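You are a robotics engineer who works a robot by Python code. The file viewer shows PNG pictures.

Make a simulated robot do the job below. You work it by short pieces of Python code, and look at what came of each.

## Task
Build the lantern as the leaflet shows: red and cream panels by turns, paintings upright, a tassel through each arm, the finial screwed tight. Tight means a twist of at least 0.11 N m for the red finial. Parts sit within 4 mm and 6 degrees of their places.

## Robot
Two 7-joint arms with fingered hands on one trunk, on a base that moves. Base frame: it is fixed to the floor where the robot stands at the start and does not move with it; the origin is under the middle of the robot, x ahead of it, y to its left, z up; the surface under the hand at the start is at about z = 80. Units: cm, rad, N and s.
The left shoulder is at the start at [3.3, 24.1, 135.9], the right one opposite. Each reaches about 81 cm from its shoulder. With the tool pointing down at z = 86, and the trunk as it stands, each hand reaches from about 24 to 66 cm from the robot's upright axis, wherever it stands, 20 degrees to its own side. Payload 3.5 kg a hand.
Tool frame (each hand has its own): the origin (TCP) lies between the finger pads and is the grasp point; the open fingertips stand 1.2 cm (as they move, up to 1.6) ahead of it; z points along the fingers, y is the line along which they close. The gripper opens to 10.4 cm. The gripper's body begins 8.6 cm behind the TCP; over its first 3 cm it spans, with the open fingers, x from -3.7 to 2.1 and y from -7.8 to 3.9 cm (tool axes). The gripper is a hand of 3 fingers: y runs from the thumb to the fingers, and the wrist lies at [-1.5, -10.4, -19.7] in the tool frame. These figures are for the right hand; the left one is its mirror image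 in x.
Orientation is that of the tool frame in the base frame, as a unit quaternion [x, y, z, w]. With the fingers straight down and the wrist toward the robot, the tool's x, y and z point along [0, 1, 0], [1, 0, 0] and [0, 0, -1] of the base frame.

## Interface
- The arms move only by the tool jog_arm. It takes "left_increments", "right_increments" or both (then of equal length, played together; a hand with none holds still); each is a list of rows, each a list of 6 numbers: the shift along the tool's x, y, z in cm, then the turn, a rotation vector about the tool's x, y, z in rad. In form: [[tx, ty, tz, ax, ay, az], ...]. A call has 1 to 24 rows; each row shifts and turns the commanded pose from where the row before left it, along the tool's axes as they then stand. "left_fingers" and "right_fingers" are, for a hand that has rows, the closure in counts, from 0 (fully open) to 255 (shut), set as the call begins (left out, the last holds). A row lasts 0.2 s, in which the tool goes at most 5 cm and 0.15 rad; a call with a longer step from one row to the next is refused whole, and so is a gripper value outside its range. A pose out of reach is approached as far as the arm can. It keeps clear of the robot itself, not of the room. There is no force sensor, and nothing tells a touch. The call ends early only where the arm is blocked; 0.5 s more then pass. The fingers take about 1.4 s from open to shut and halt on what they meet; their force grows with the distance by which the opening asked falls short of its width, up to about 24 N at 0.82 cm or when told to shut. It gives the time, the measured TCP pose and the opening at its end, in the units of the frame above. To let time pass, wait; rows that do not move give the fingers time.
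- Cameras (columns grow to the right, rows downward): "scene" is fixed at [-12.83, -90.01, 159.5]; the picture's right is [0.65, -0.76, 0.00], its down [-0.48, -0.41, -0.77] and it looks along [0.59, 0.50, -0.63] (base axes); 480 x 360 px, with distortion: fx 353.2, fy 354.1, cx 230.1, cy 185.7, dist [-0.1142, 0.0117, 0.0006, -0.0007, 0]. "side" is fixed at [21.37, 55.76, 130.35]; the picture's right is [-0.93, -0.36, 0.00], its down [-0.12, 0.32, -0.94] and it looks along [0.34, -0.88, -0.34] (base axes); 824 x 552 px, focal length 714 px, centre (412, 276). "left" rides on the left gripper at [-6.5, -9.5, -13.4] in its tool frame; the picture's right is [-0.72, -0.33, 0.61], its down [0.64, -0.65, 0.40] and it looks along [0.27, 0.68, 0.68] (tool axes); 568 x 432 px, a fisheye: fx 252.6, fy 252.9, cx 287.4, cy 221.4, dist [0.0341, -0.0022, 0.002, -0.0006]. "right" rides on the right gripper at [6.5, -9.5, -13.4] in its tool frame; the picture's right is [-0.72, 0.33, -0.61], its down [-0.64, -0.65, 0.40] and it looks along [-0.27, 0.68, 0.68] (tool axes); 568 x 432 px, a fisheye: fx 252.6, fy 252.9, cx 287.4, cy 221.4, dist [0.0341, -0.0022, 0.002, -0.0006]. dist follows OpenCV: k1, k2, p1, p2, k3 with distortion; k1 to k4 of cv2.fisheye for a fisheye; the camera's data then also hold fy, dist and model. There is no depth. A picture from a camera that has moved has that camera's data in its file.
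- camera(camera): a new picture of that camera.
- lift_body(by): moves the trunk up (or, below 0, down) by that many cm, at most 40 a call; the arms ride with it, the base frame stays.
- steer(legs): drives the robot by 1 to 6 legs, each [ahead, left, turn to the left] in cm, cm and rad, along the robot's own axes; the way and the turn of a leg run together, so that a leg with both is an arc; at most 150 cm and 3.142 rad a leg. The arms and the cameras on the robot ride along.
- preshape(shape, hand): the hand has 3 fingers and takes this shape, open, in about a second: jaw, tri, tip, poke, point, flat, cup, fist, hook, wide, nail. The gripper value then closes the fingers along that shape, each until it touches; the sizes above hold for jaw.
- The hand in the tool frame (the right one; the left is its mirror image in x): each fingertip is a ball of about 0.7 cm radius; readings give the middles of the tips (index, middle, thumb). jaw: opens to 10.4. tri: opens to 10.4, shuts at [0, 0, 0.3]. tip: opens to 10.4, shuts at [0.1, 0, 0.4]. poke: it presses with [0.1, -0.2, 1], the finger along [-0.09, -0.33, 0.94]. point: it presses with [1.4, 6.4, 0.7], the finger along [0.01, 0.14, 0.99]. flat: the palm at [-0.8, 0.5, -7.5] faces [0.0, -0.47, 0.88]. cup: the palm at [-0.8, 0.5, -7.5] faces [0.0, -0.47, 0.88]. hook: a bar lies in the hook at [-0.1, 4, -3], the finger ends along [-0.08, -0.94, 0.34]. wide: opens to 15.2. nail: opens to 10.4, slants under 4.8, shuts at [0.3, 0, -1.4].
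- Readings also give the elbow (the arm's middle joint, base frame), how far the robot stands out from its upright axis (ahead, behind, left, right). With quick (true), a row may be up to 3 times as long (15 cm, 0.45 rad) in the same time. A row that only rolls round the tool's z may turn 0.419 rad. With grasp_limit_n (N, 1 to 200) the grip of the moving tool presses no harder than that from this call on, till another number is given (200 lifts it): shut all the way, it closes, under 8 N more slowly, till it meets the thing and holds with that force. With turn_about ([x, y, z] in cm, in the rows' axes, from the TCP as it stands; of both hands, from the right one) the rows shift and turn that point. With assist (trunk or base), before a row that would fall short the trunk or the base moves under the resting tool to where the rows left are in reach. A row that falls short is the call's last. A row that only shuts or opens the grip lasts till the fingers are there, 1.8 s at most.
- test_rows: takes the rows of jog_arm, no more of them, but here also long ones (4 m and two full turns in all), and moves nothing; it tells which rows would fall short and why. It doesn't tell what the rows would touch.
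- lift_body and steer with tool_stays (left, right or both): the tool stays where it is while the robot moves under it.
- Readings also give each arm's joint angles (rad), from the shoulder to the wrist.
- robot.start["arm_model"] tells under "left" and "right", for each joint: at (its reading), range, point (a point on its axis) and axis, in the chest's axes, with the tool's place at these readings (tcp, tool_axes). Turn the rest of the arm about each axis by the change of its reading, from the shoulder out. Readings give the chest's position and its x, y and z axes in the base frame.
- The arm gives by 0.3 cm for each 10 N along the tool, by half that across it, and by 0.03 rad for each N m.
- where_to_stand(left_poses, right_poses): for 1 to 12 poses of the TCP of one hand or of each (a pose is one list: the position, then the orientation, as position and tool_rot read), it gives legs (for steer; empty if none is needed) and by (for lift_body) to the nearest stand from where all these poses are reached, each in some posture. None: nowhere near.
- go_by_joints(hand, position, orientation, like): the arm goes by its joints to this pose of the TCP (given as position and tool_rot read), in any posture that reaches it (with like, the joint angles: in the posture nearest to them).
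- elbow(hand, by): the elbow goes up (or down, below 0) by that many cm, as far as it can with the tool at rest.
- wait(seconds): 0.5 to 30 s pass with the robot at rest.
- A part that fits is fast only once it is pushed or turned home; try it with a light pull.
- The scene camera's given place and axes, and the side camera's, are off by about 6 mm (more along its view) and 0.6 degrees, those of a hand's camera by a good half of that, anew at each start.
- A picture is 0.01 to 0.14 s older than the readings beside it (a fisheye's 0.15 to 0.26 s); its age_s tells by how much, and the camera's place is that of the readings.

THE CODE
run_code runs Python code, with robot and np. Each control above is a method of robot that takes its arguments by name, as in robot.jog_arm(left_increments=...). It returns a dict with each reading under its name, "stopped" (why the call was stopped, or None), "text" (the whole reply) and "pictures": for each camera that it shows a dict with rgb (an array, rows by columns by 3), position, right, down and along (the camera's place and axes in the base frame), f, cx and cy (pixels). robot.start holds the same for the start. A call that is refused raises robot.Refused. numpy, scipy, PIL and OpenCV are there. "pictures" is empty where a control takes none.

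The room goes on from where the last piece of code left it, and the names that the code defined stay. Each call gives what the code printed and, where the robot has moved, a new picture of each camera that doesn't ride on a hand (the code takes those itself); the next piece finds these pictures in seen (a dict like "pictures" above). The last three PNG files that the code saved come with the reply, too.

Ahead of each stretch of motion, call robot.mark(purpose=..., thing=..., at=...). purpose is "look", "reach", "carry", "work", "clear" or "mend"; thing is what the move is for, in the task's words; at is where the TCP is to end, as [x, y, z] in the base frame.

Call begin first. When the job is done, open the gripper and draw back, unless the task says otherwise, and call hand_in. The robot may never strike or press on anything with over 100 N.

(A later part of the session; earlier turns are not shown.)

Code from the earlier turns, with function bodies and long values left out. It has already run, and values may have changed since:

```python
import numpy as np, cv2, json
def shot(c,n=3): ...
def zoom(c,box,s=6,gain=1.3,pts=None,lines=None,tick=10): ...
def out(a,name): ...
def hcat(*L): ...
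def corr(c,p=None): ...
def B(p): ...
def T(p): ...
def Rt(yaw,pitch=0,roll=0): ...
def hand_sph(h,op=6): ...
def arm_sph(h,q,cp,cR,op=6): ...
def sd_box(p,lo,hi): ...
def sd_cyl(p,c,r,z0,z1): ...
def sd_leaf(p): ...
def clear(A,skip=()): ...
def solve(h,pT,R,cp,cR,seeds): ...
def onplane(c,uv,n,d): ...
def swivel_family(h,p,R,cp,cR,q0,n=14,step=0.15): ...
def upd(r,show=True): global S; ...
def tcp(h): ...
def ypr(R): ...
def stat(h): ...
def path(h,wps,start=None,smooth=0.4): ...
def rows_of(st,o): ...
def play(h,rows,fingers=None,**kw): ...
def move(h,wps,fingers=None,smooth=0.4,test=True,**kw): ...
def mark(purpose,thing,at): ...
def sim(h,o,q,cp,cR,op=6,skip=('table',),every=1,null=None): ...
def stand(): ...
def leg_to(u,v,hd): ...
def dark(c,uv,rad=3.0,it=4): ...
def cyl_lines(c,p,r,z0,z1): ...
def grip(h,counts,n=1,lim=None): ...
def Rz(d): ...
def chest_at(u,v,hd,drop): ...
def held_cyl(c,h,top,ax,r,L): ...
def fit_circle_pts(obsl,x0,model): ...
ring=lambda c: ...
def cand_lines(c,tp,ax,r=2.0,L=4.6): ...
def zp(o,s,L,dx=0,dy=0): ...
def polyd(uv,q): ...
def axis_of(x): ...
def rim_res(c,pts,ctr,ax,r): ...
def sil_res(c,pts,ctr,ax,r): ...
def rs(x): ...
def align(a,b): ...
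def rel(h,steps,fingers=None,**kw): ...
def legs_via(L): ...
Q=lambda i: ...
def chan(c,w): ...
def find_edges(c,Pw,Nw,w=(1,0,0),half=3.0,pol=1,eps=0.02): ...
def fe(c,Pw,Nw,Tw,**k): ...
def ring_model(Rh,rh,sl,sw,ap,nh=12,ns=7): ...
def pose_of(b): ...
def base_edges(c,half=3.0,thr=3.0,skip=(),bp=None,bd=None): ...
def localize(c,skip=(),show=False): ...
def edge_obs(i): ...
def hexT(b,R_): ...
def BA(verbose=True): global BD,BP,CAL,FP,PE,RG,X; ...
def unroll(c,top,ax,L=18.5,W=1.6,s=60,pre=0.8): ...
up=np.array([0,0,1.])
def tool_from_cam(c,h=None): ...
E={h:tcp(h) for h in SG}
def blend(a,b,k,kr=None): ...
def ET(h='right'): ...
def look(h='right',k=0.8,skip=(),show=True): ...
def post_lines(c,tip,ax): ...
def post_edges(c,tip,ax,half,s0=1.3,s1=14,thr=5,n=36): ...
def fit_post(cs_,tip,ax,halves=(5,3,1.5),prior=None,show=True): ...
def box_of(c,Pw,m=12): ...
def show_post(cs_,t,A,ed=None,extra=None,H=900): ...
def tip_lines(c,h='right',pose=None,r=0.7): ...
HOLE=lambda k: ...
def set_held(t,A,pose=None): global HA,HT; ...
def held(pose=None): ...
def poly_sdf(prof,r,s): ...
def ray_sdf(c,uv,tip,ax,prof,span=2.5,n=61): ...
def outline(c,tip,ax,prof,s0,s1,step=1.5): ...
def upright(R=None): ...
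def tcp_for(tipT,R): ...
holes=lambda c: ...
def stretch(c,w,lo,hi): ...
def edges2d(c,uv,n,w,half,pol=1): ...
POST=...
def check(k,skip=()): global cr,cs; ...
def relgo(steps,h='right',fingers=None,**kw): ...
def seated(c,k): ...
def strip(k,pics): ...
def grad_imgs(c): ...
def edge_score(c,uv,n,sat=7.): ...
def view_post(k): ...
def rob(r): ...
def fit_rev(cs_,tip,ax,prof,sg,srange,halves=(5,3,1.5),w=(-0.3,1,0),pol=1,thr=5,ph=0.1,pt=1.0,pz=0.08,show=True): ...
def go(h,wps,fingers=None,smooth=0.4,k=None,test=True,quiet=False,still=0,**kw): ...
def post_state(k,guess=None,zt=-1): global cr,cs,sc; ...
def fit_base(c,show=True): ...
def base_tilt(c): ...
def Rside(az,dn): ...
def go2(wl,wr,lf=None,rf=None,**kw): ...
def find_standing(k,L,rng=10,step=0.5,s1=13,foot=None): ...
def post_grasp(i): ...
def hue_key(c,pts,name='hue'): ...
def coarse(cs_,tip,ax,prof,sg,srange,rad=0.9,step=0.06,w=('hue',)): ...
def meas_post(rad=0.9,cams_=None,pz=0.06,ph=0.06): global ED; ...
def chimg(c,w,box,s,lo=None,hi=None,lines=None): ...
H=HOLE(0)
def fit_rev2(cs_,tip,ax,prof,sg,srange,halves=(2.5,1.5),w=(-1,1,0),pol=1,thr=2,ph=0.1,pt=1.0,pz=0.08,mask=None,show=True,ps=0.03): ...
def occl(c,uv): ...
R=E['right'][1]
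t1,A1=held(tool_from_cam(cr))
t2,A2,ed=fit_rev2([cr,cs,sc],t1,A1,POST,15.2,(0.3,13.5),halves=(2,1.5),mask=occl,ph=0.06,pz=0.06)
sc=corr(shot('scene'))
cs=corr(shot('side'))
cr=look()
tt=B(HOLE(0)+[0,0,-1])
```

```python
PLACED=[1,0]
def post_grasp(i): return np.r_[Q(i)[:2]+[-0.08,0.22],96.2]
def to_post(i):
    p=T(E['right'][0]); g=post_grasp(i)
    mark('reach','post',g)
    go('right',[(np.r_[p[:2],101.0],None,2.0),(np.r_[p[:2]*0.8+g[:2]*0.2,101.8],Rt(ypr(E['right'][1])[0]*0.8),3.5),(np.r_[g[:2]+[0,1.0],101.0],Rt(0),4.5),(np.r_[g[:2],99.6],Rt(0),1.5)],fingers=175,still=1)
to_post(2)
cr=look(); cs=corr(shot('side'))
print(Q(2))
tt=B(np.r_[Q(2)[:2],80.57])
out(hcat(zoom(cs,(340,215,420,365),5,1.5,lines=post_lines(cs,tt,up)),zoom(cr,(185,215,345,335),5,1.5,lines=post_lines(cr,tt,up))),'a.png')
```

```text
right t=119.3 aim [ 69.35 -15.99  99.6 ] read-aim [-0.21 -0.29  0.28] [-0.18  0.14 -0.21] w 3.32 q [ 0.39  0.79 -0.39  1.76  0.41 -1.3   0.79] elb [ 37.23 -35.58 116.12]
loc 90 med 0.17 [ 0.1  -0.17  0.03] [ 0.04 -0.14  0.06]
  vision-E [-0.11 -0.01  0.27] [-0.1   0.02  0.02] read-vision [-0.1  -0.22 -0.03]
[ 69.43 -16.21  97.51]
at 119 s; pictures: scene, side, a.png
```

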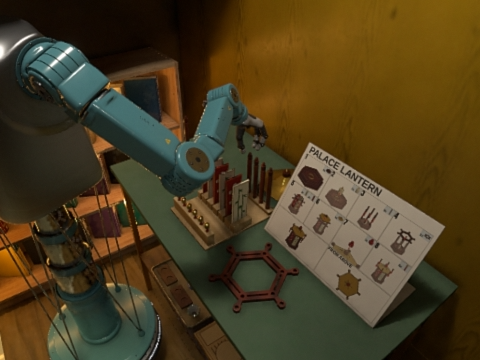

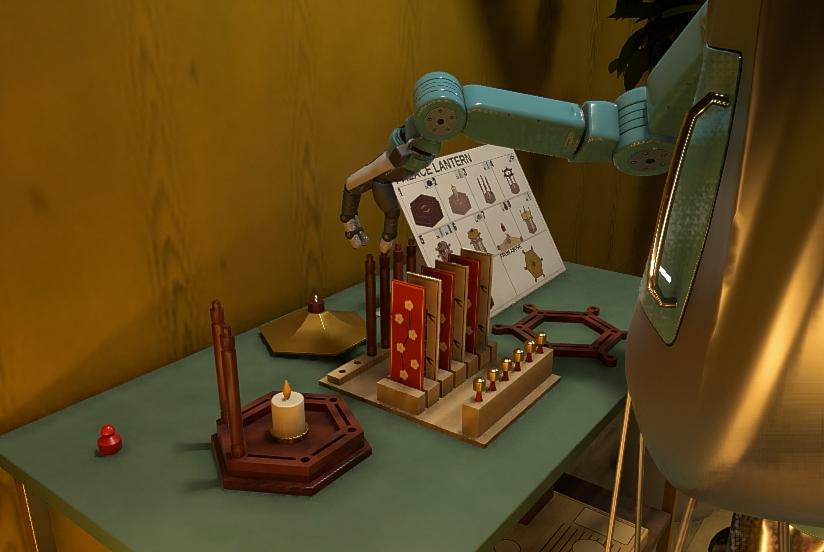

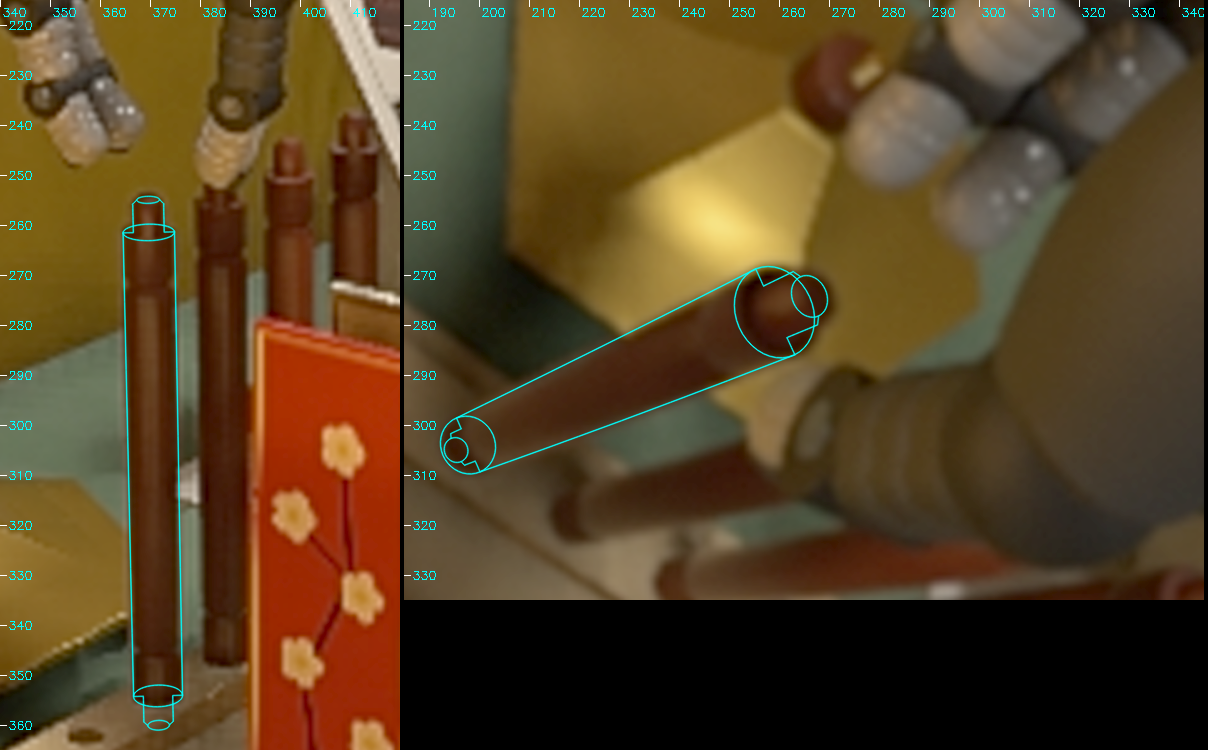

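```python
g=post_grasp(2)
go('right',[(g,Rt(0),1.5)])
grip('right',230,3)
cr=look(); cs=corr(shot('side'))
out(hcat(zoom(cs,(340,215,420,365),5,1.5,lines=post_lines(cs,tt,up)),zoom(cr,(185,215,345,335),5,1.5,lines=post_lines(cr,tt,up))),'a.png')
```

```text
right t=120.6 aim [ 69.35 -15.99  96.2 ] read-aim [-0.22 -0.03 -0.15] [-0.36  0.28 -0.05] w 3.32 q [ 0.36  0.76 -0.43  1.68  0.36 -1.2   0.81] elb [ 36.4  -34.95 115.41]
right t=122.5 width 1.04 [[0.59, 1.07, 0.34], [-1.12, 1.21, 0.33], [-0.02, -1.34, 0.29]]
loc 79 med 0.10 [-0.09 -0.15  0.22] [ 0.02 -0.13  0.  ]
  vision-E [-0.08 -0.09 -0.1 ] [-0.23  0.02  0.04] read-vision [-0.16  0.05  0.09]
at 123 s; pictures: scene, side, a.png
```

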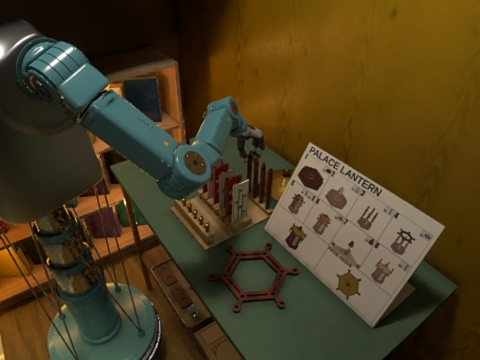

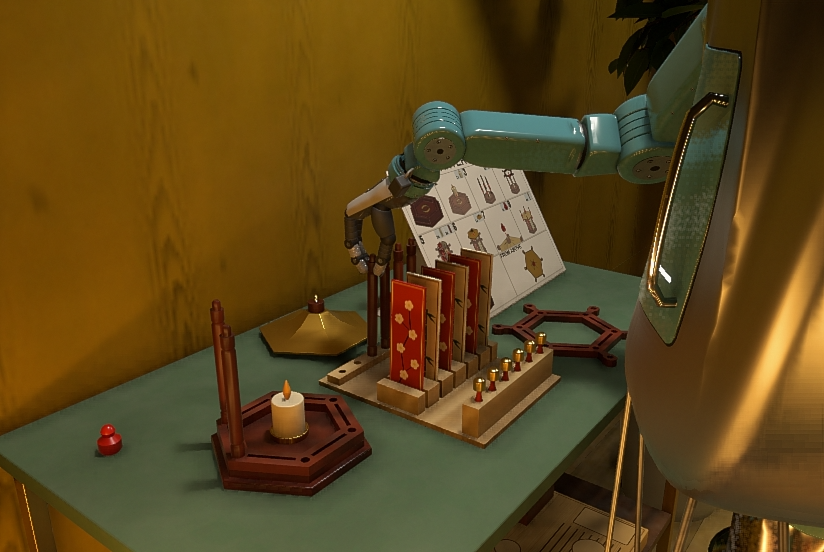

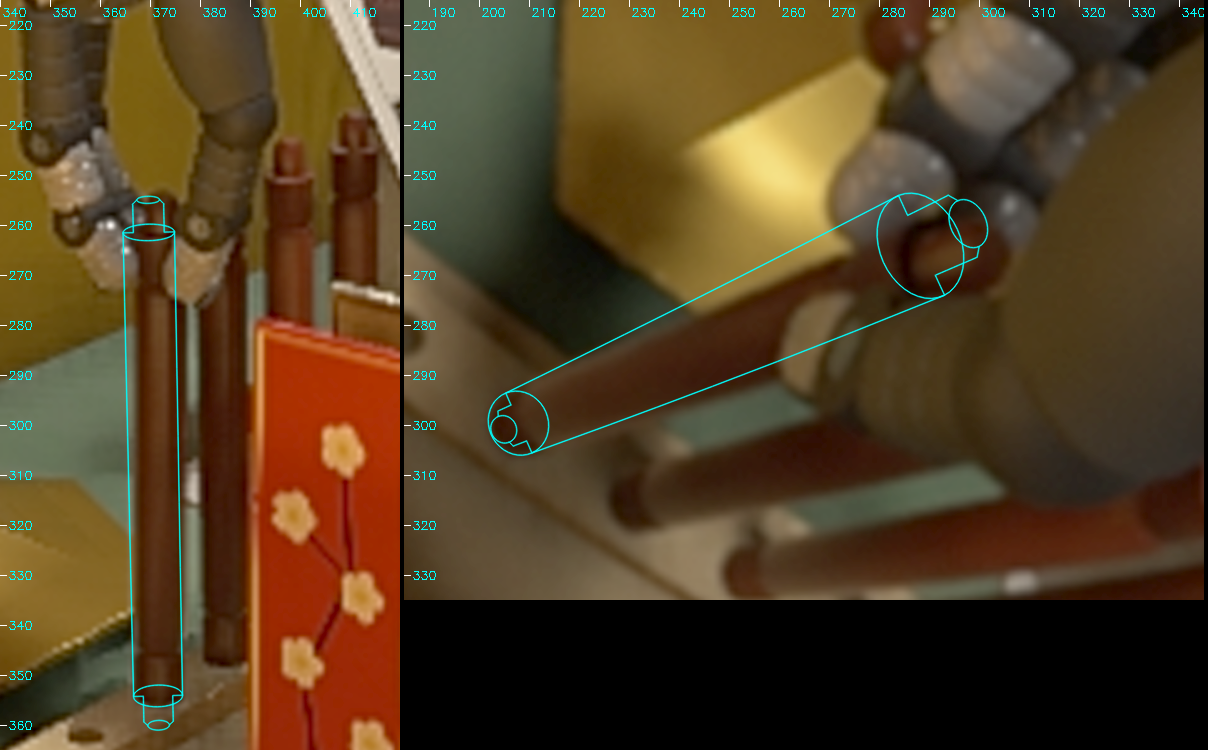

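```python
r=robot.camera(camera='right'); print(r['text'][:1500])
```

```text
taken
at 123 s; pictures: none, as the robot has not moved
```

```python
H=HOLE(2)
mark('carry','post',H+[0,0,14.6])
relgo([[0,0.1,0.35],[0,0.1,0.4]])
cr=look(); cs=corr(shot('side'))
out(hcat(zoom(cs,(340,215,420,365),5,1.5,lines=post_lines(cs,tt,up)),zoom(cr,(185,215,345,335),5,1.5,lines=post_lines(cr,tt,up))),'a.png')
```

```text
right t=123.4 aim [ 69.29 -15.86  96.86] read-aim [-0.12  0.05 -0.04] w 1.09 [[0.59, 1.07, 0.34], [-1.12, 1.21, 0.33], [-0.02, -1.34, 0.29]]
loc 81 med 0.12 [-0.06 -0.2   0.29] [-0.   -0.09  0.07]
  vision-E [ 0.13 -0.04 -0.17] [-0.05  0.1   0.04] read-vision [-0.25  0.08  0.13]
at 123 s; pictures: scene, side, a.png
```

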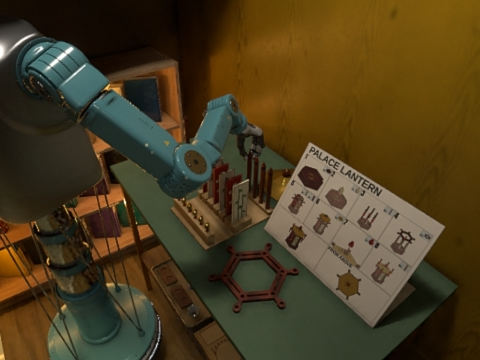

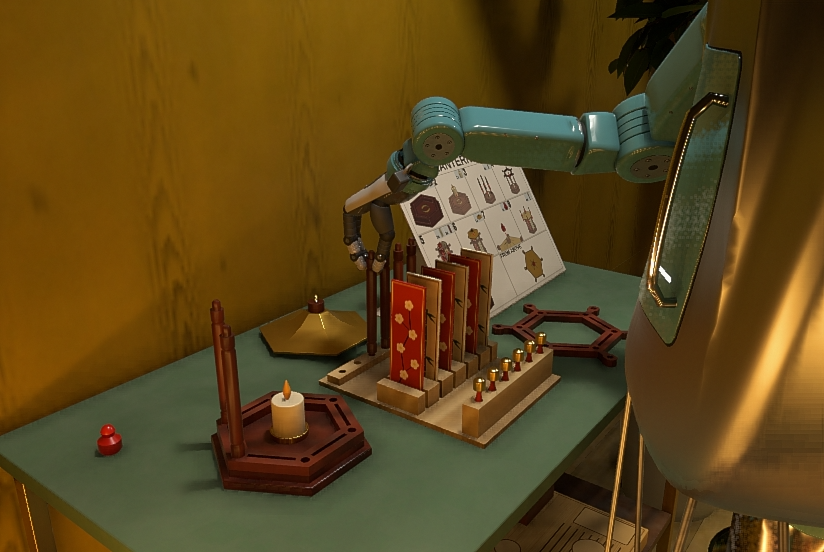

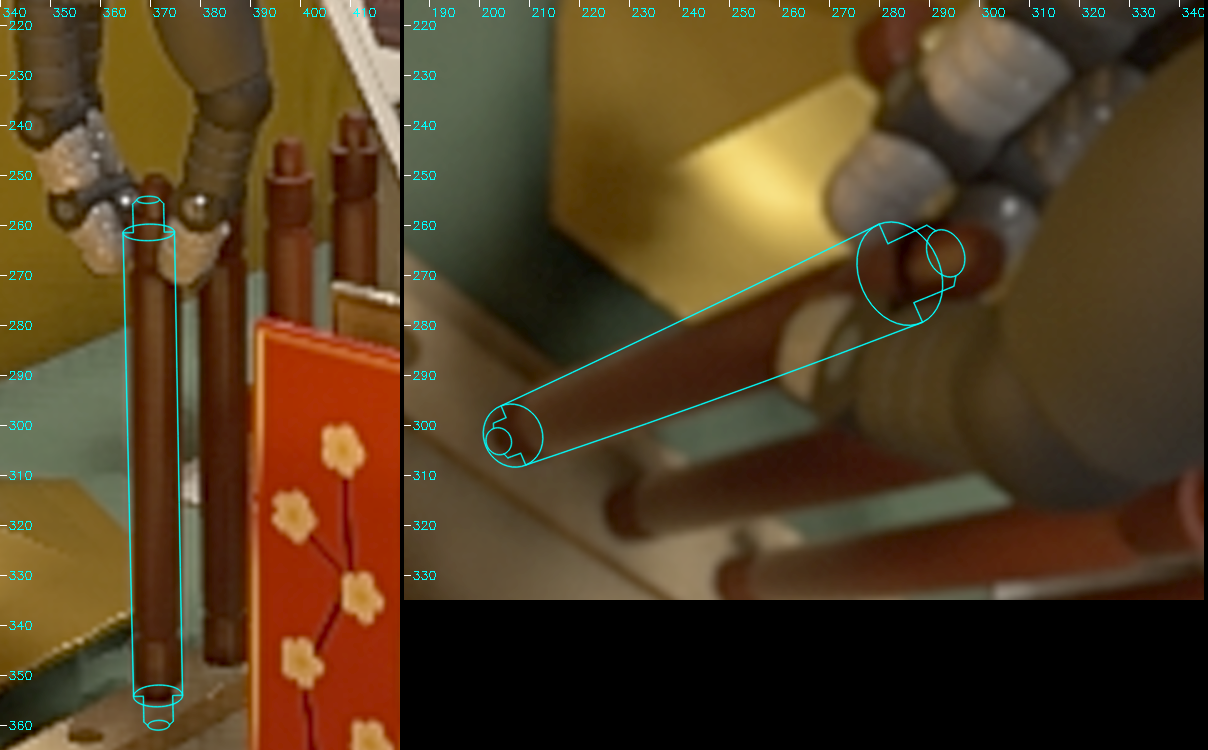

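```python
HT=np.array([-0.25,0.08,15.55]); hd=np.array([-0.5,0.03,0.35]); HA=(hd-HT)/np.linalg.norm(hd-HT)
R=upright(Rt(35)); Rm=upright(Rt(17)); p=T(E['right'][0])
go('right',[(p+[0,0,3],None,1.5),(np.array([67.5,-7,101.8]),Rm,3.5),(np.array([59,1,101.3]),R,3.5),(tcp_for(H+[0,-2,1.9],R),R,3),(tcp_for(H+[0,0,0.6],R),R,1.2)],still=1)
def check_post(k,halves=(4,2.5,1.5)):
    global cr,cs,sc
    cr=look(); cs=corr(shot('side')); sc=corr(shot('scene'))
    t1,A1=held(tool_from_cam(cr))
    t2,A2,ed=fit_rev2([cr,cs,sc],t1,A1,POST,15.2,(0,13.5),halves=halves,mask=occl,ph=0.08,pz=0.1)
    set_held(t2,A2,tool_from_cam(cr)); print('HT',HT,'head',HT+15.2*HA)
    out(view_post(k),'a.png')
    out(hcat(chimg(cr,(1,-1,0),(190,250,310,325),6,lines=post_lines(cr,t2,A2)+holes(cr)),chimg(cs,(1,-1,0),box_of(cs,[t2-A2,t2+17*A2],14),5,lines=post_lines(cs,t2,A2)+holes(cs))),'b.png')
check_post(2)
```

```text
right t=127.3 aim [56.36 11.72 99.13] read-aim [0.04 0.2  0.26] [ 0.19  0.15 -0.47] w 1.09 q [ 0.59  0.32 -0.83  1.8   0.25 -1.41  0.64] elb [ 39.55 -20.48 112.37]
loc 123 med 0.15 [-0.05 -0.08  0.17] [0.03 0.02 0.07]
  vision-E [0.06 0.19 0.13] [ 0.31  0.15 -0.23] read-vision [-0.1  -0.07  0.09]
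  tip [56.48 11.65 83.7 ] tilt [ 1.24 -0.12] n [32, 143, 14] shift [ 0.29 -0.03 -0.   -0.02 -0.05  0.   -0.04  0.  ] sd [0.06 0.07 0.07]
HT [-0.13 -0.18 15.6 ] head [-0.48  0.04  0.4 ]
rel hole [-0.2   0.33  0.71] [ 1.24 -0.12]
at 127 s; pictures: scene, side, a.png, b.png
```

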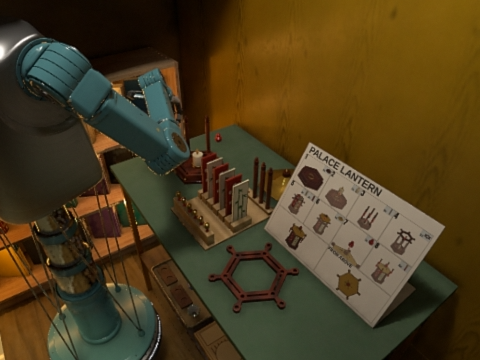

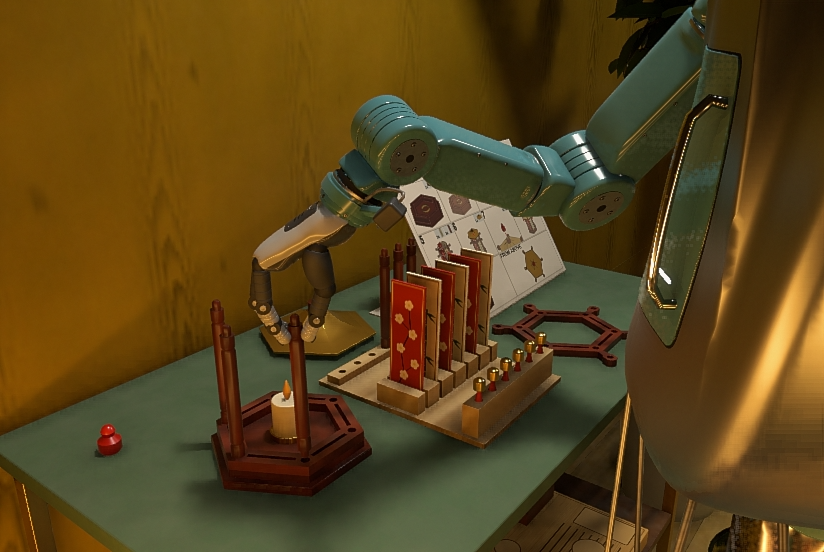

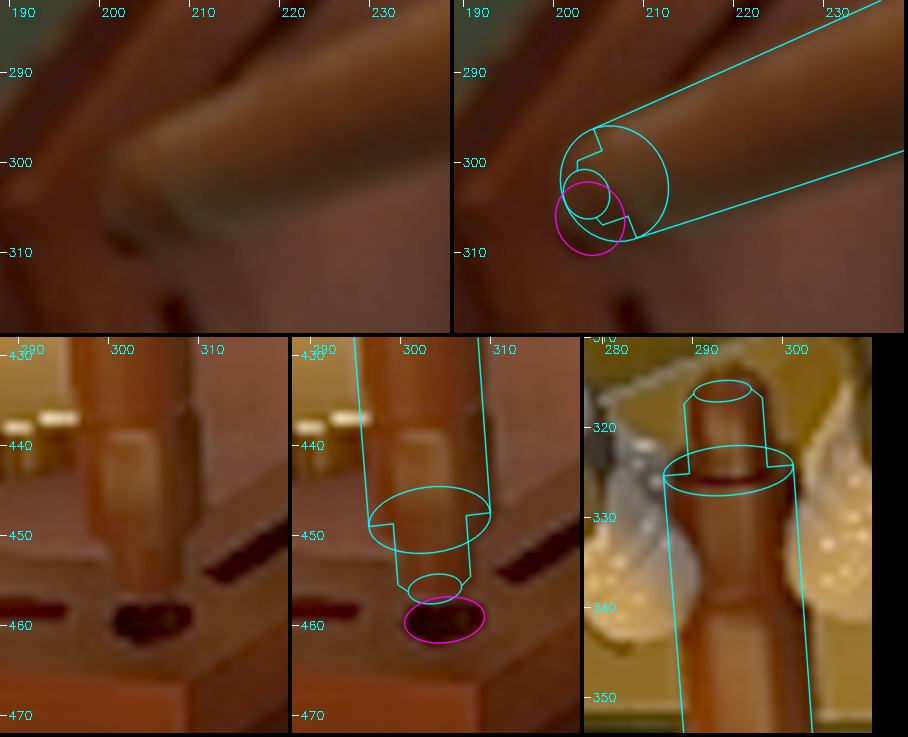

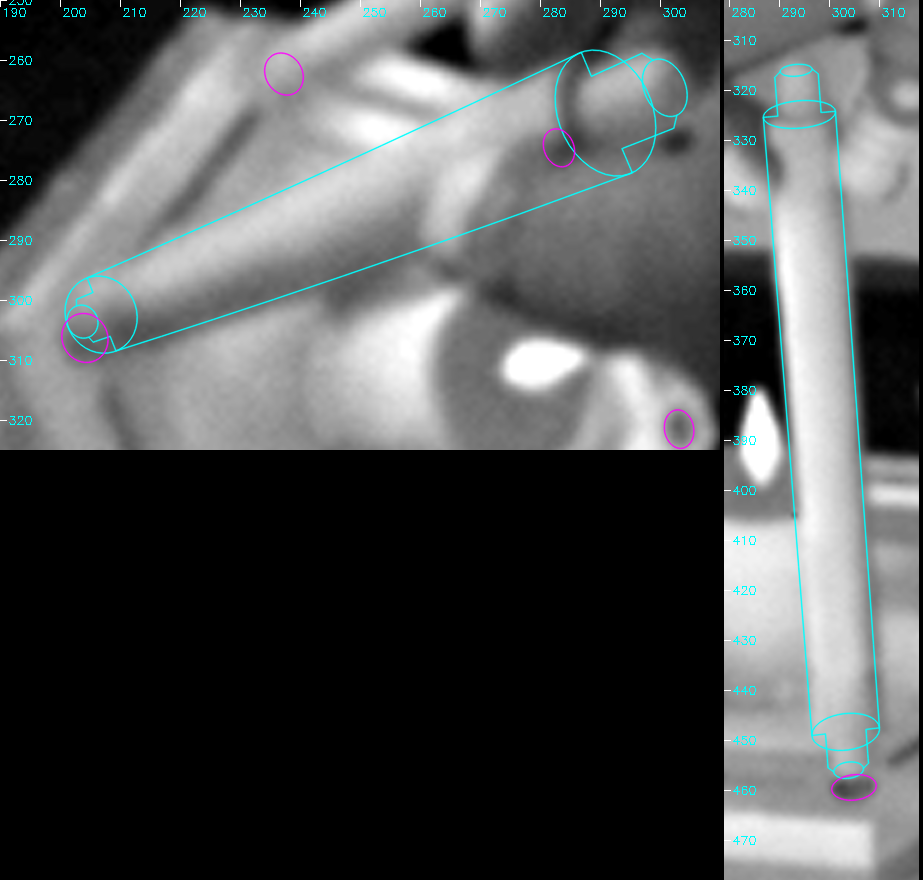

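```python
relgo([[0.24,-0.31,-0.3],[0,0,-0.25],[0,0,0]])
cr=look(); cs=corr(shot('side'))
out(view_post(2),'a.png')
```

```text
right t=127.9 aim [56.73 11.65 98.72] read-aim [-0.11 -0.03  0.23] w 1.09 [[0.59, 1.07, 0.34], [-1.12, 1.21, 0.33], [0.07, -1.3, 0.26]]
loc 118 med 0.15 [ 0.09 -0.    0.09] [ 0.11  0.05 -0.06]
  vision-E [-0.09  0.06  0.13] [-0.04 -0.03 -0.  ] read-vision [-0.02 -0.09  0.1 ]
rel hole [-0.05  0.01  0.27] [ 1.18 -0.01]
at 128 s; pictures: scene, side, a.png
```

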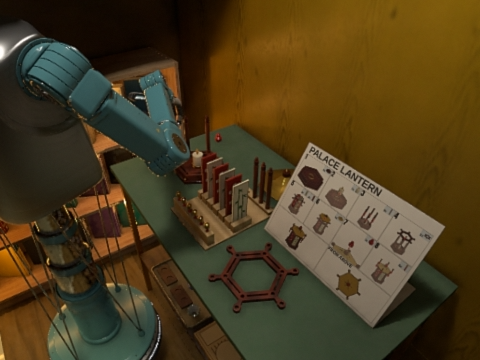

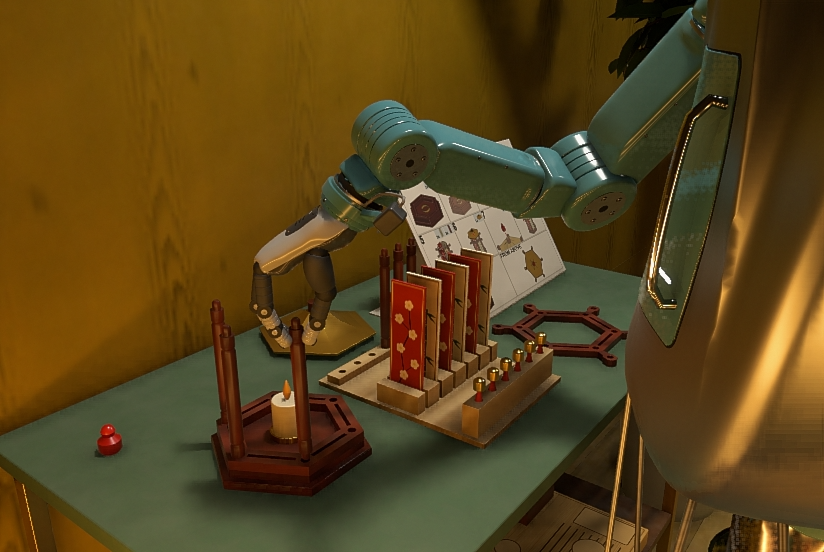

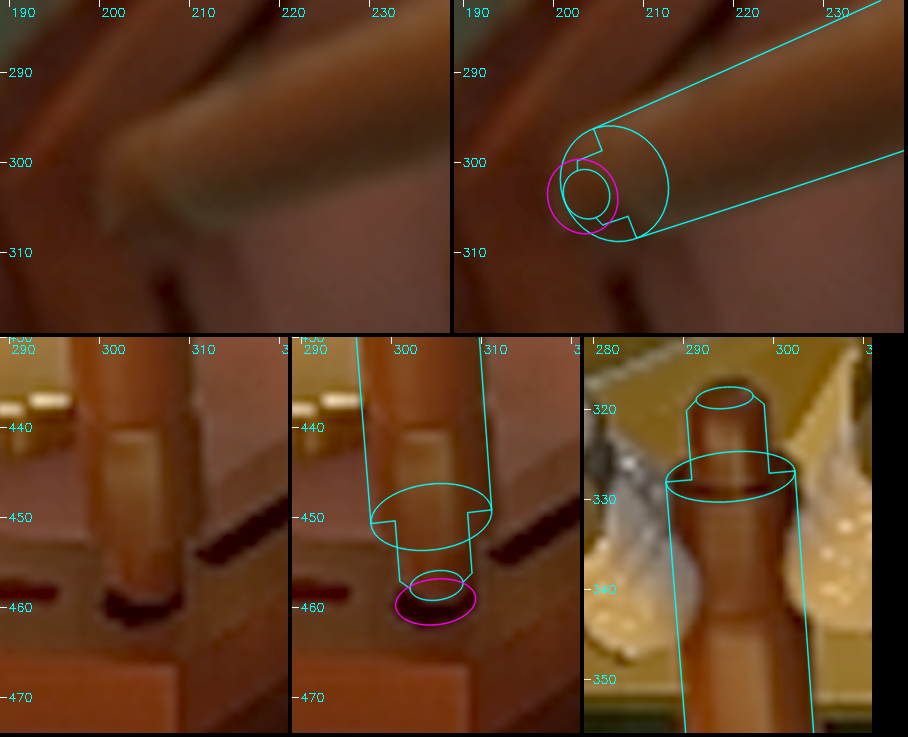

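```python
relgo([[0.06,0,-0.3],[0,0,-0.35],[-0.15,0,-0.35],[-0.15,0,-0.3],[0,0,0]])
cr=look(); cs=corr(shot('side'))
tt=B(HOLE(2)+[0,0,-1])
def seat_view(k):
    tt=B(HOLE(k)+[0,0,-1]); bx=box_of(cs,[tt-up,tt+18*up],22)
    return hcat(zoom(cs,bx,4,1.5),zoom(cs,bx,4,1.5,lines=post_lines(cs,tt,up)),zoom(cr,(185,215,345,335),5,1.5,lines=post_lines(cr,tt,up)))
out(seat_view(2),'a.png')
```

```text
right t=129.0 aim [56.42 11.7  97.52] read-aim [ 0.   -0.11  0.13] w 1.14 [[0.59, 1.07, 0.34], [-1.12, 1.21, 0.33], [0.07, -1.3, 0.26]]
loc 107 med 0.16 [-0.11 -0.08  0.01] [ 0.08 -0.01  0.09]
  vision-E [ 0.11 -0.02 -0.01] [ 0.11 -0.05  0.04] read-vision [-0.11 -0.09  0.14]
at 129 s; pictures: scene, side, a.png
```

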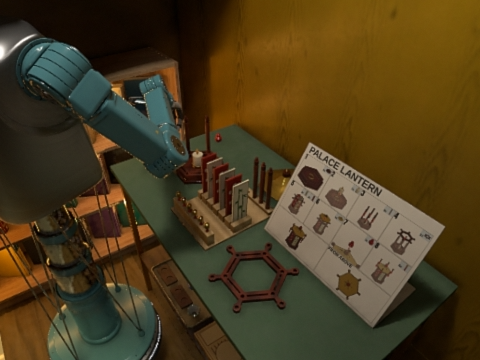

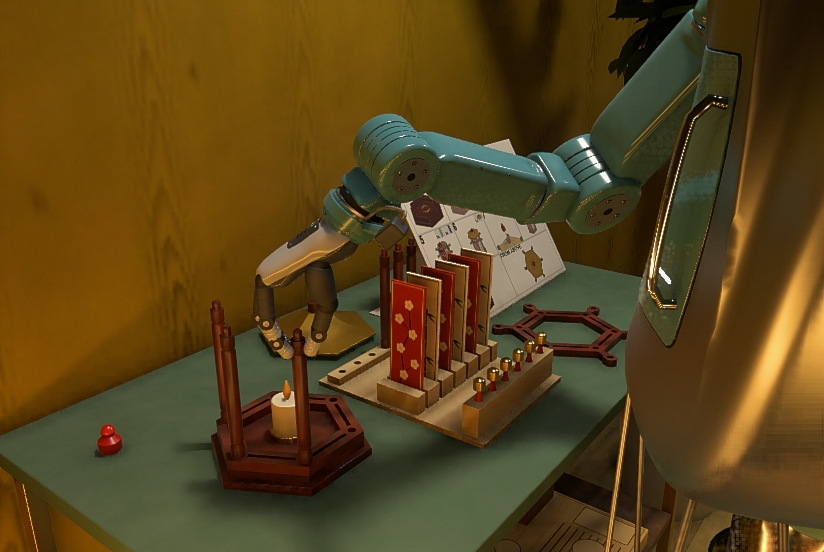

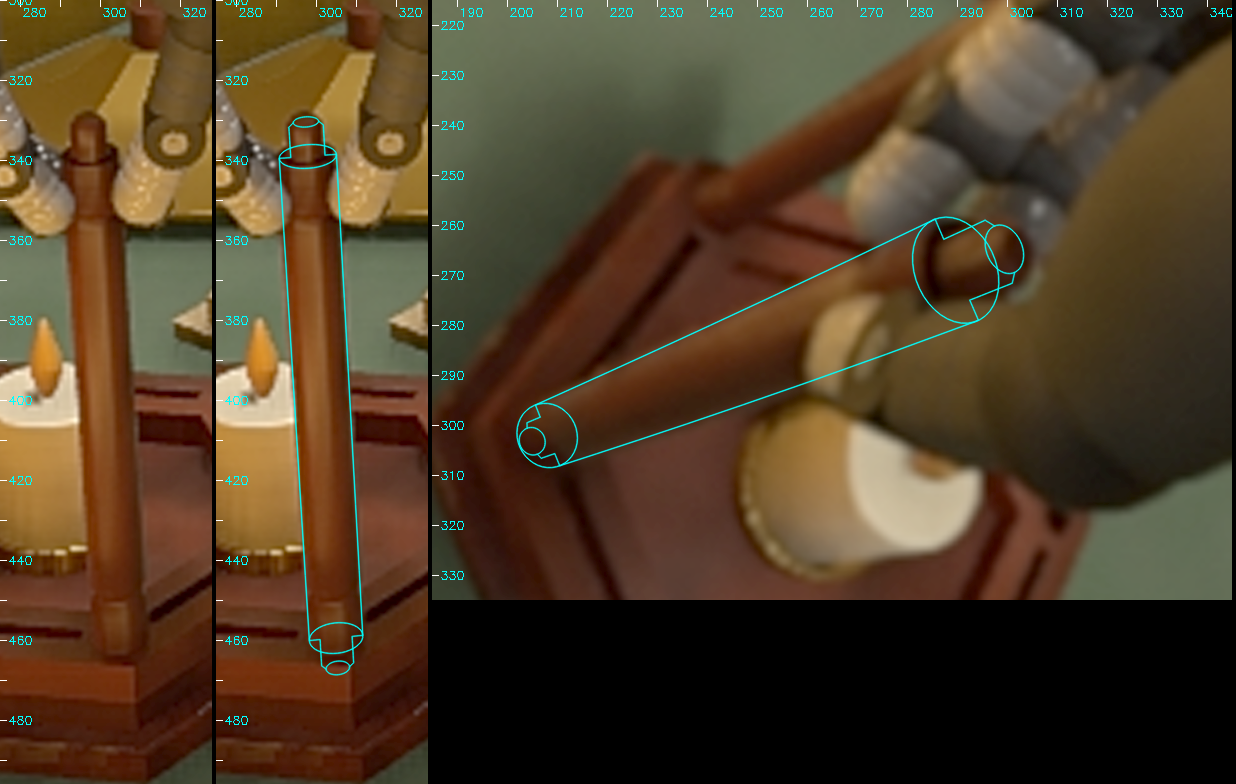

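```python
mark('clear','post',T(E['right'][0])+[0,0,4])
grip('right',175,1)
PLACED=[1,0,2]
def post_grasp(i): return np.r_[Q(i)[:2]+[-0.03,0.4],96.2]
to_post(3)
cr=look(); cs=corr(shot('side'))
tt=B(np.r_[Q(3)[:2],80.57])
out(hcat(zoom(cs,(340,215,420,365),5,1.5,lines=post_lines(cs,tt,up)),zoom(cr,(185,215,345,335),5,1.5,lines=post_lines(cr,tt,up))),'a.png')
```

```text
right t=130.4 width 3.13 [[0.6, 2.27, 0.42], [-1.04, 2.44, 0.34], [-0.01, -2.38, 0.26]]
right t=133.5 aim [ 69.4 -19.2  99.6] read-aim [-0.12 -0.13  0.  ] [-0.02  0.16  0.11] w 3.13 q [ 0.33  0.86 -0.33  1.76  0.48 -1.23  0.76] elb [ 36.34 -37.53 116.94]
loc 78 med 0.13 [ 0.   -0.09  0.03] [ 0.13 -0.08  0.04]
  vision-E [-0.07 -0.15  0.04] [-0.03 -0.19  0.27] read-vision [-0.08  0.03  0.  ]
at 134 s; pictures: scene, side, a.png
```

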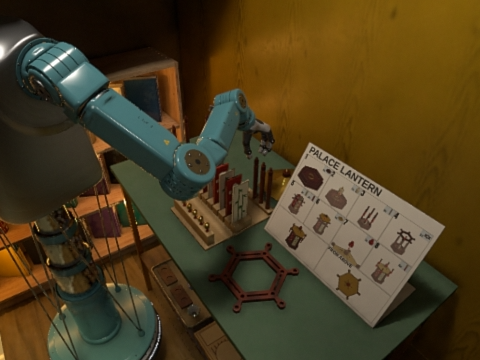

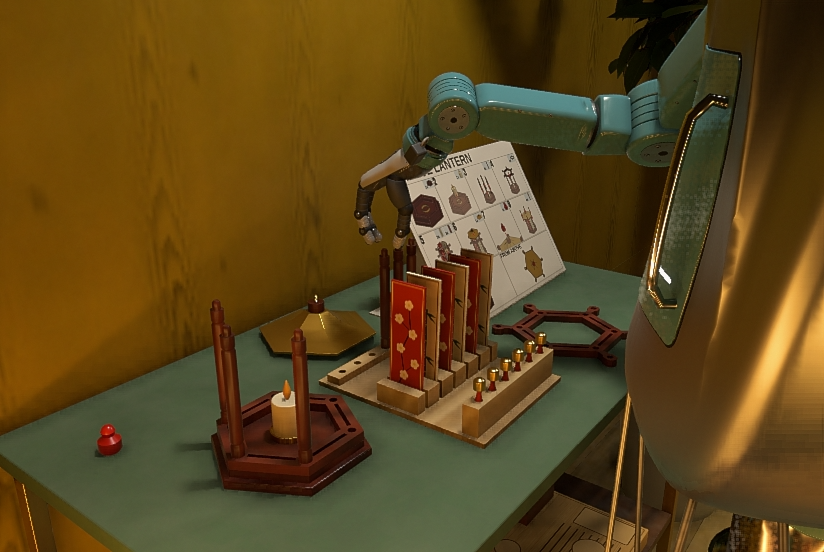

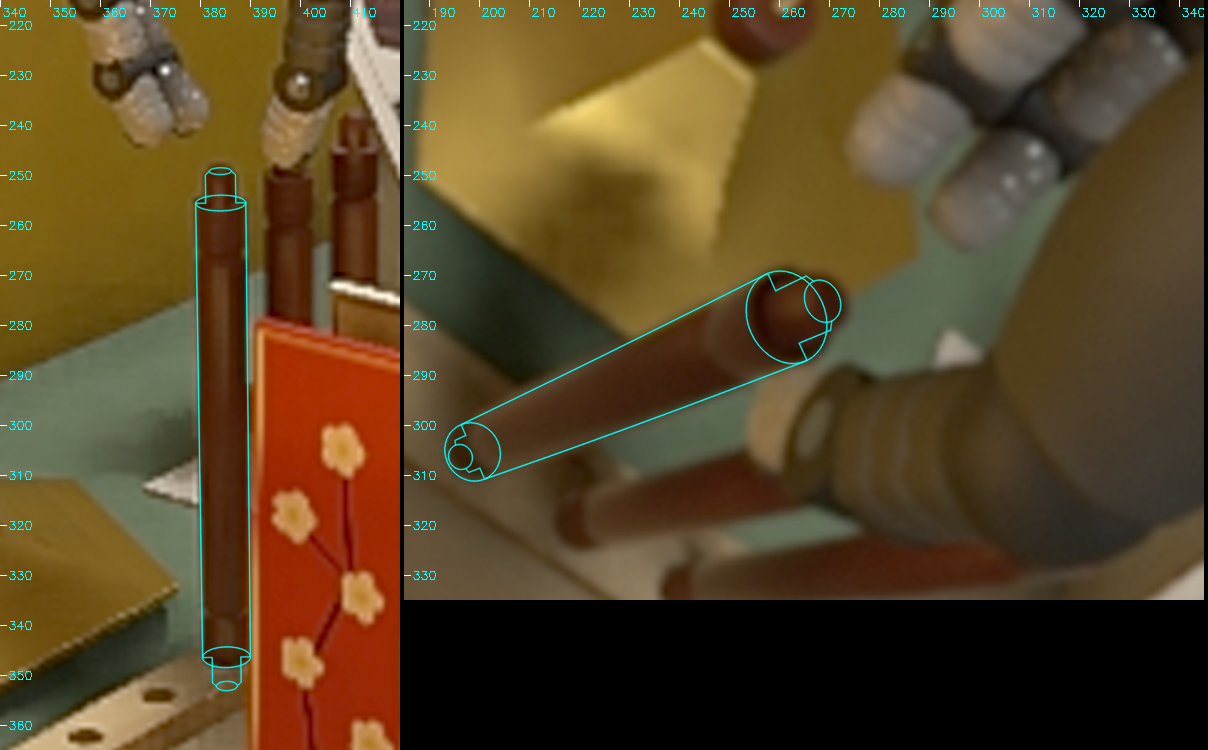

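```python
g=post_grasp(3)
go('right',[(g,Rt(0),1.5)])
grip('right',230,1)
cr=look(); cs=corr(shot('side'))
out(hcat(zoom(cs,(340,215,420,365),5,1.5,lines=post_lines(cs,tt,up)),zoom(cr,(185,215,345,335),5,1.5,lines=post_lines(cr,tt,up))),'a.png')
```

```text
right t=134.9 aim [ 69.4 -19.2  96.2] read-aim [-0.04  0.05  0.05] [-0.16 -0.02 -0.37] w 3.13 q [ 0.3   0.81 -0.36  1.69  0.42 -1.16  0.77] elb [ 35.96 -36.84 115.75]
right t=136.2 width 1.1 [[0.58, 0.91, 0.33], [-1.12, 1.19, 0.51], [0.0, -1.25, 0.22]]
loc 75 med 0.11 [-0.14 -0.06  0.22] [-0.01 -0.08  0.  ]
  vision-E [ 0.04 -0.01 -0.09] [-0.06  0.05 -0.23] read-vision [-0.09  0.06  0.13]
at 136 s; pictures: scene, side, a.png
```

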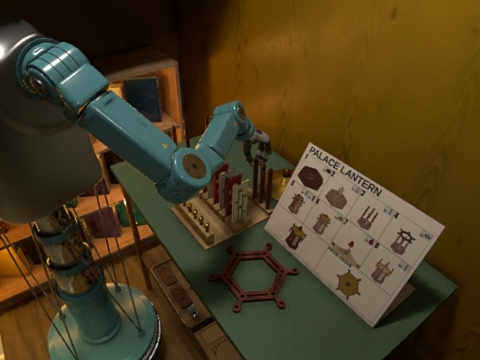

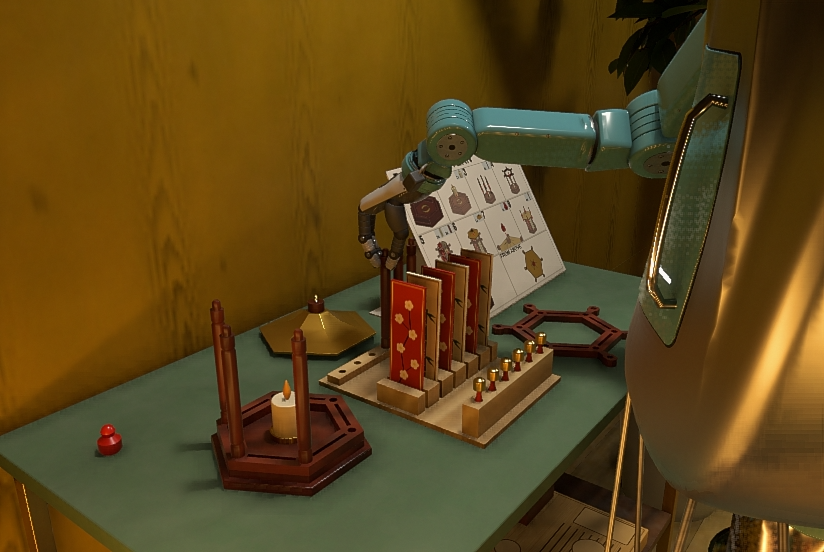

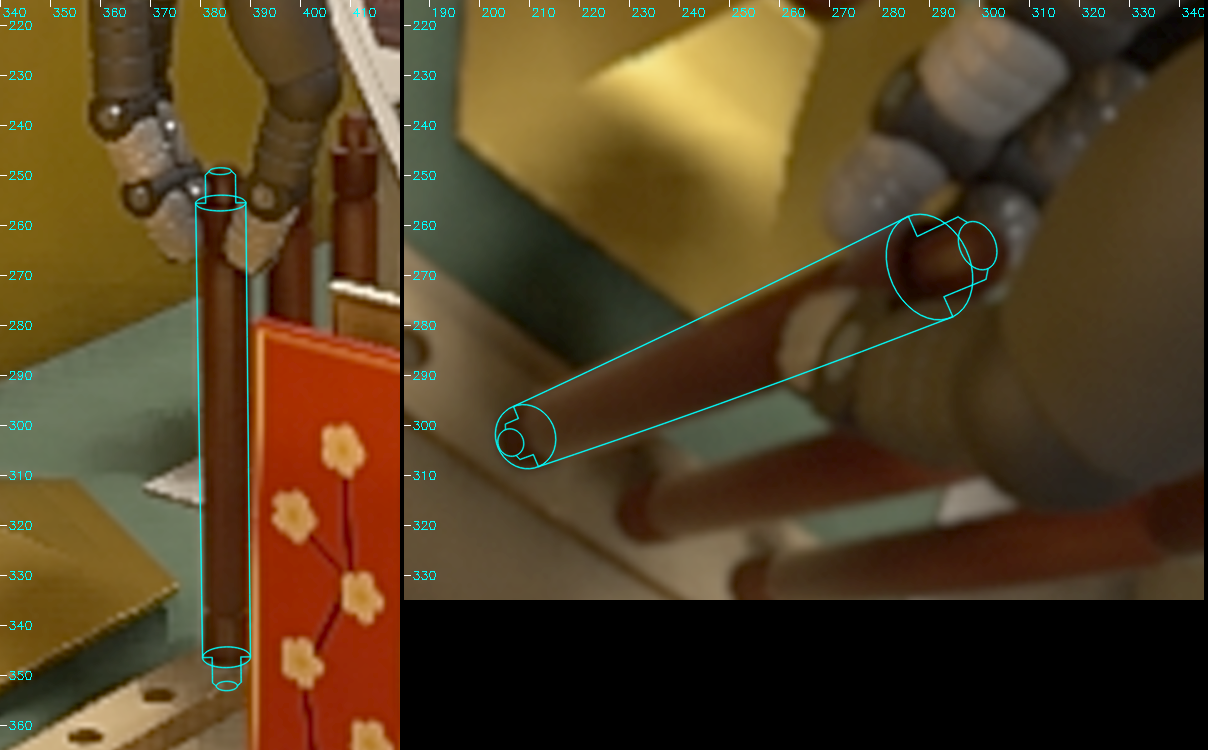

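```python
H=HOLE(5); mark('carry','post',H+[0,0,14.6])
set_held(tt,up,tool_from_cam(cr)); print(HT,HA)
R=upright(Rt(35)); Rm=upright(Rt(15)); p=T(E['right'][0])
go('right',[(p+[0,0,3],None,1.2),(np.array([69.6,-10,101.3]),Rm,3.5),(tcp_for(H+[0,-2.5,1.9],R),R,3),(tcp_for(H+[0,0,0.6],R),R,1.2)],still=1)
check_post(5)
```

```text
[-0.38  0.   15.54] [-0. -0. -1.]
right t=139.6 aim [69.94  3.49 99.13] read-aim [-0.19 -0.28  0.16] [-0.13  0.07 -0.15] w 0.77 q [ 0.72  0.46 -0.65  1.45  0.55 -1.15  0.29] elb [ 42.83 -23.81 115.57]
loc 100 med 0.17 [-0.25 -0.1   0.09] [0.02 0.01 0.13]
  vision-E [-0.08  0.16  0.01] [ 0.05 -0.22 -0.16] read-vision [-0.12 -0.38  0.15]
  tip [69.82  2.87 83.66] tilt [1.08 0.79] n [88, 131, 31] shift [ 0.41  0.3   0.03  0.18  0.06  0.04 -0.03  0.01] sd [0.05 0.05 0.07]
HT [-0.52 -0.48 15.48] head [-0.55 -0.1   0.28]
rel hole [-0.34 -0.29  0.67] [1.08 0.79]
at 140 s; pictures: scene, side, a.png, b.png
```

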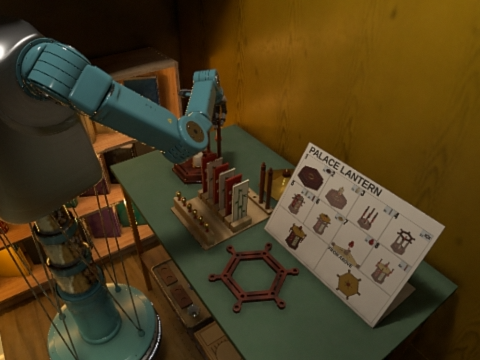

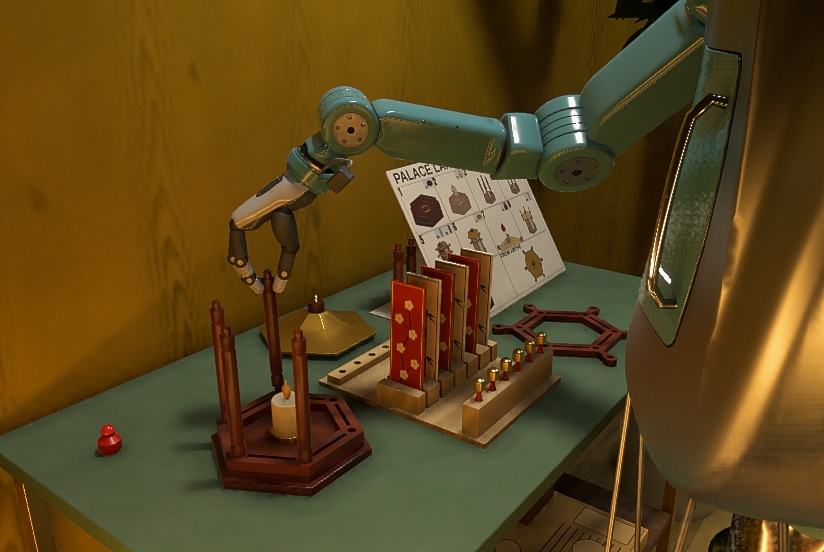

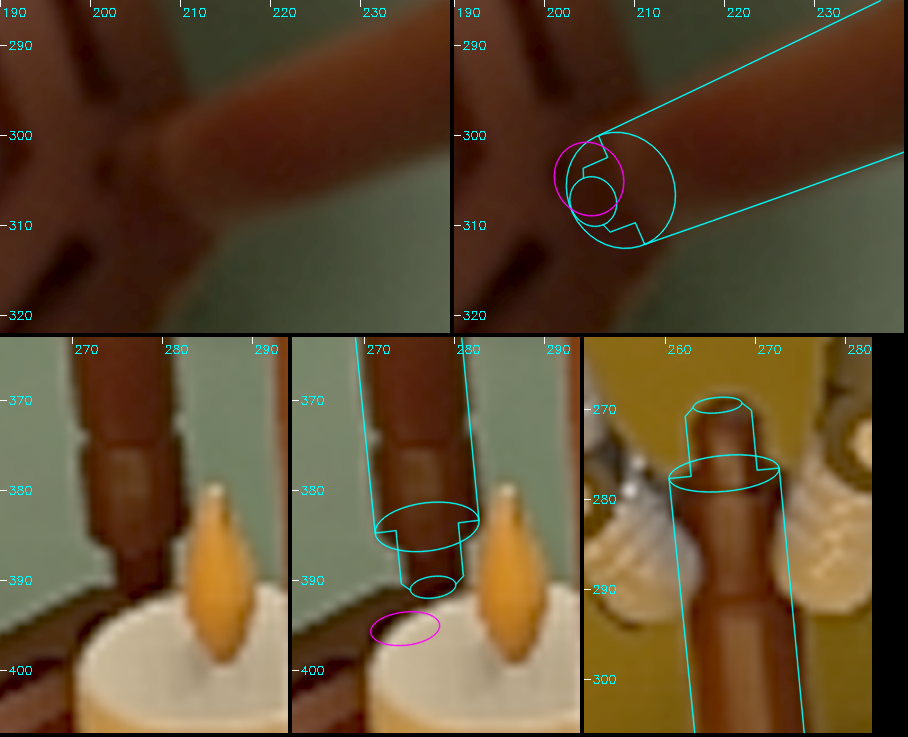

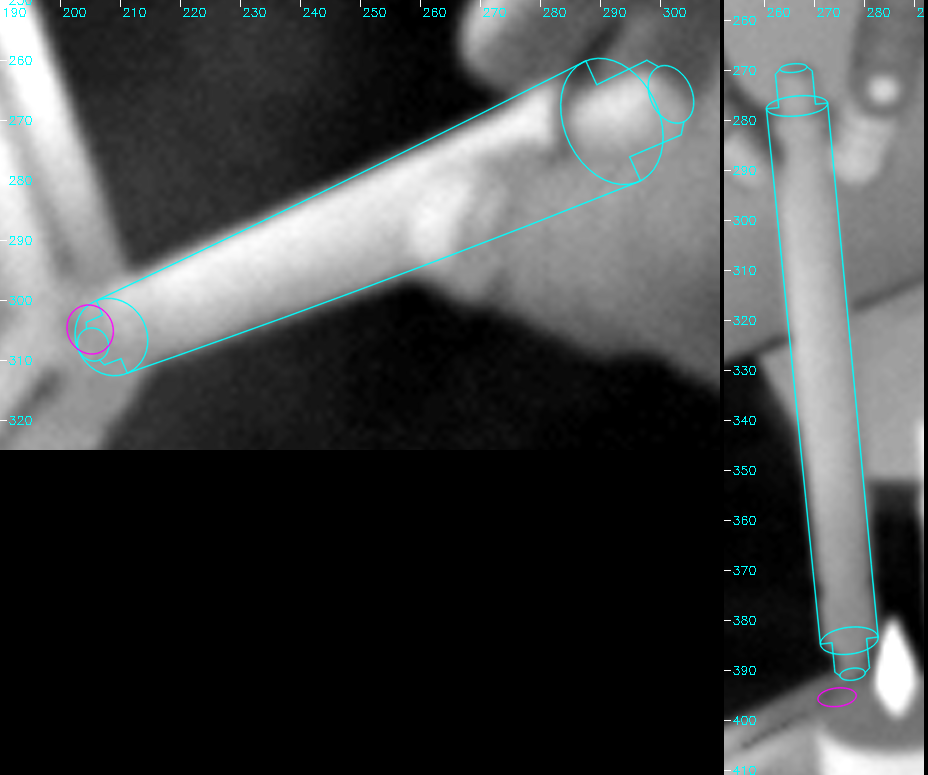

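```python
relgo([[0.36,0.31,-0.27],[0,0,-0.25],[0,0,0]])
check_post(5,halves=(2.5,1.5))
```

```text
right t=140.4 aim [70.25  3.87 98.61] read-aim [-0.08 -0.08  0.23] w 0.77 [[0.57, 0.98, 0.38], [-1.12, 1.19, 0.51], [0.04, -1.52, 0.25]]
loc 99 med 0.20 [-0.1   0.03  0.16] [-0.01 -0.04 -0.04]
  vision-E [-0.02 -0.04  0.16] [-0.12  0.03 -0.06] read-vision [-0.06 -0.04  0.06]
  tip [70.33  2.92 83.27] tilt [0.55 1.35] n [98, 125, 34] shift [-0.13  0.2  -0.    0.04 -0.03  0.04 -0.01  0.  ] sd [0.04 0.04 0.07]
HT [-0.74 -0.43 15.51] head [-0.6  -0.11  0.31]
rel hole [ 0.17 -0.24  0.29] [0.55 1.35]
at 140 s; pictures: scene, side, a.png, b.png
```

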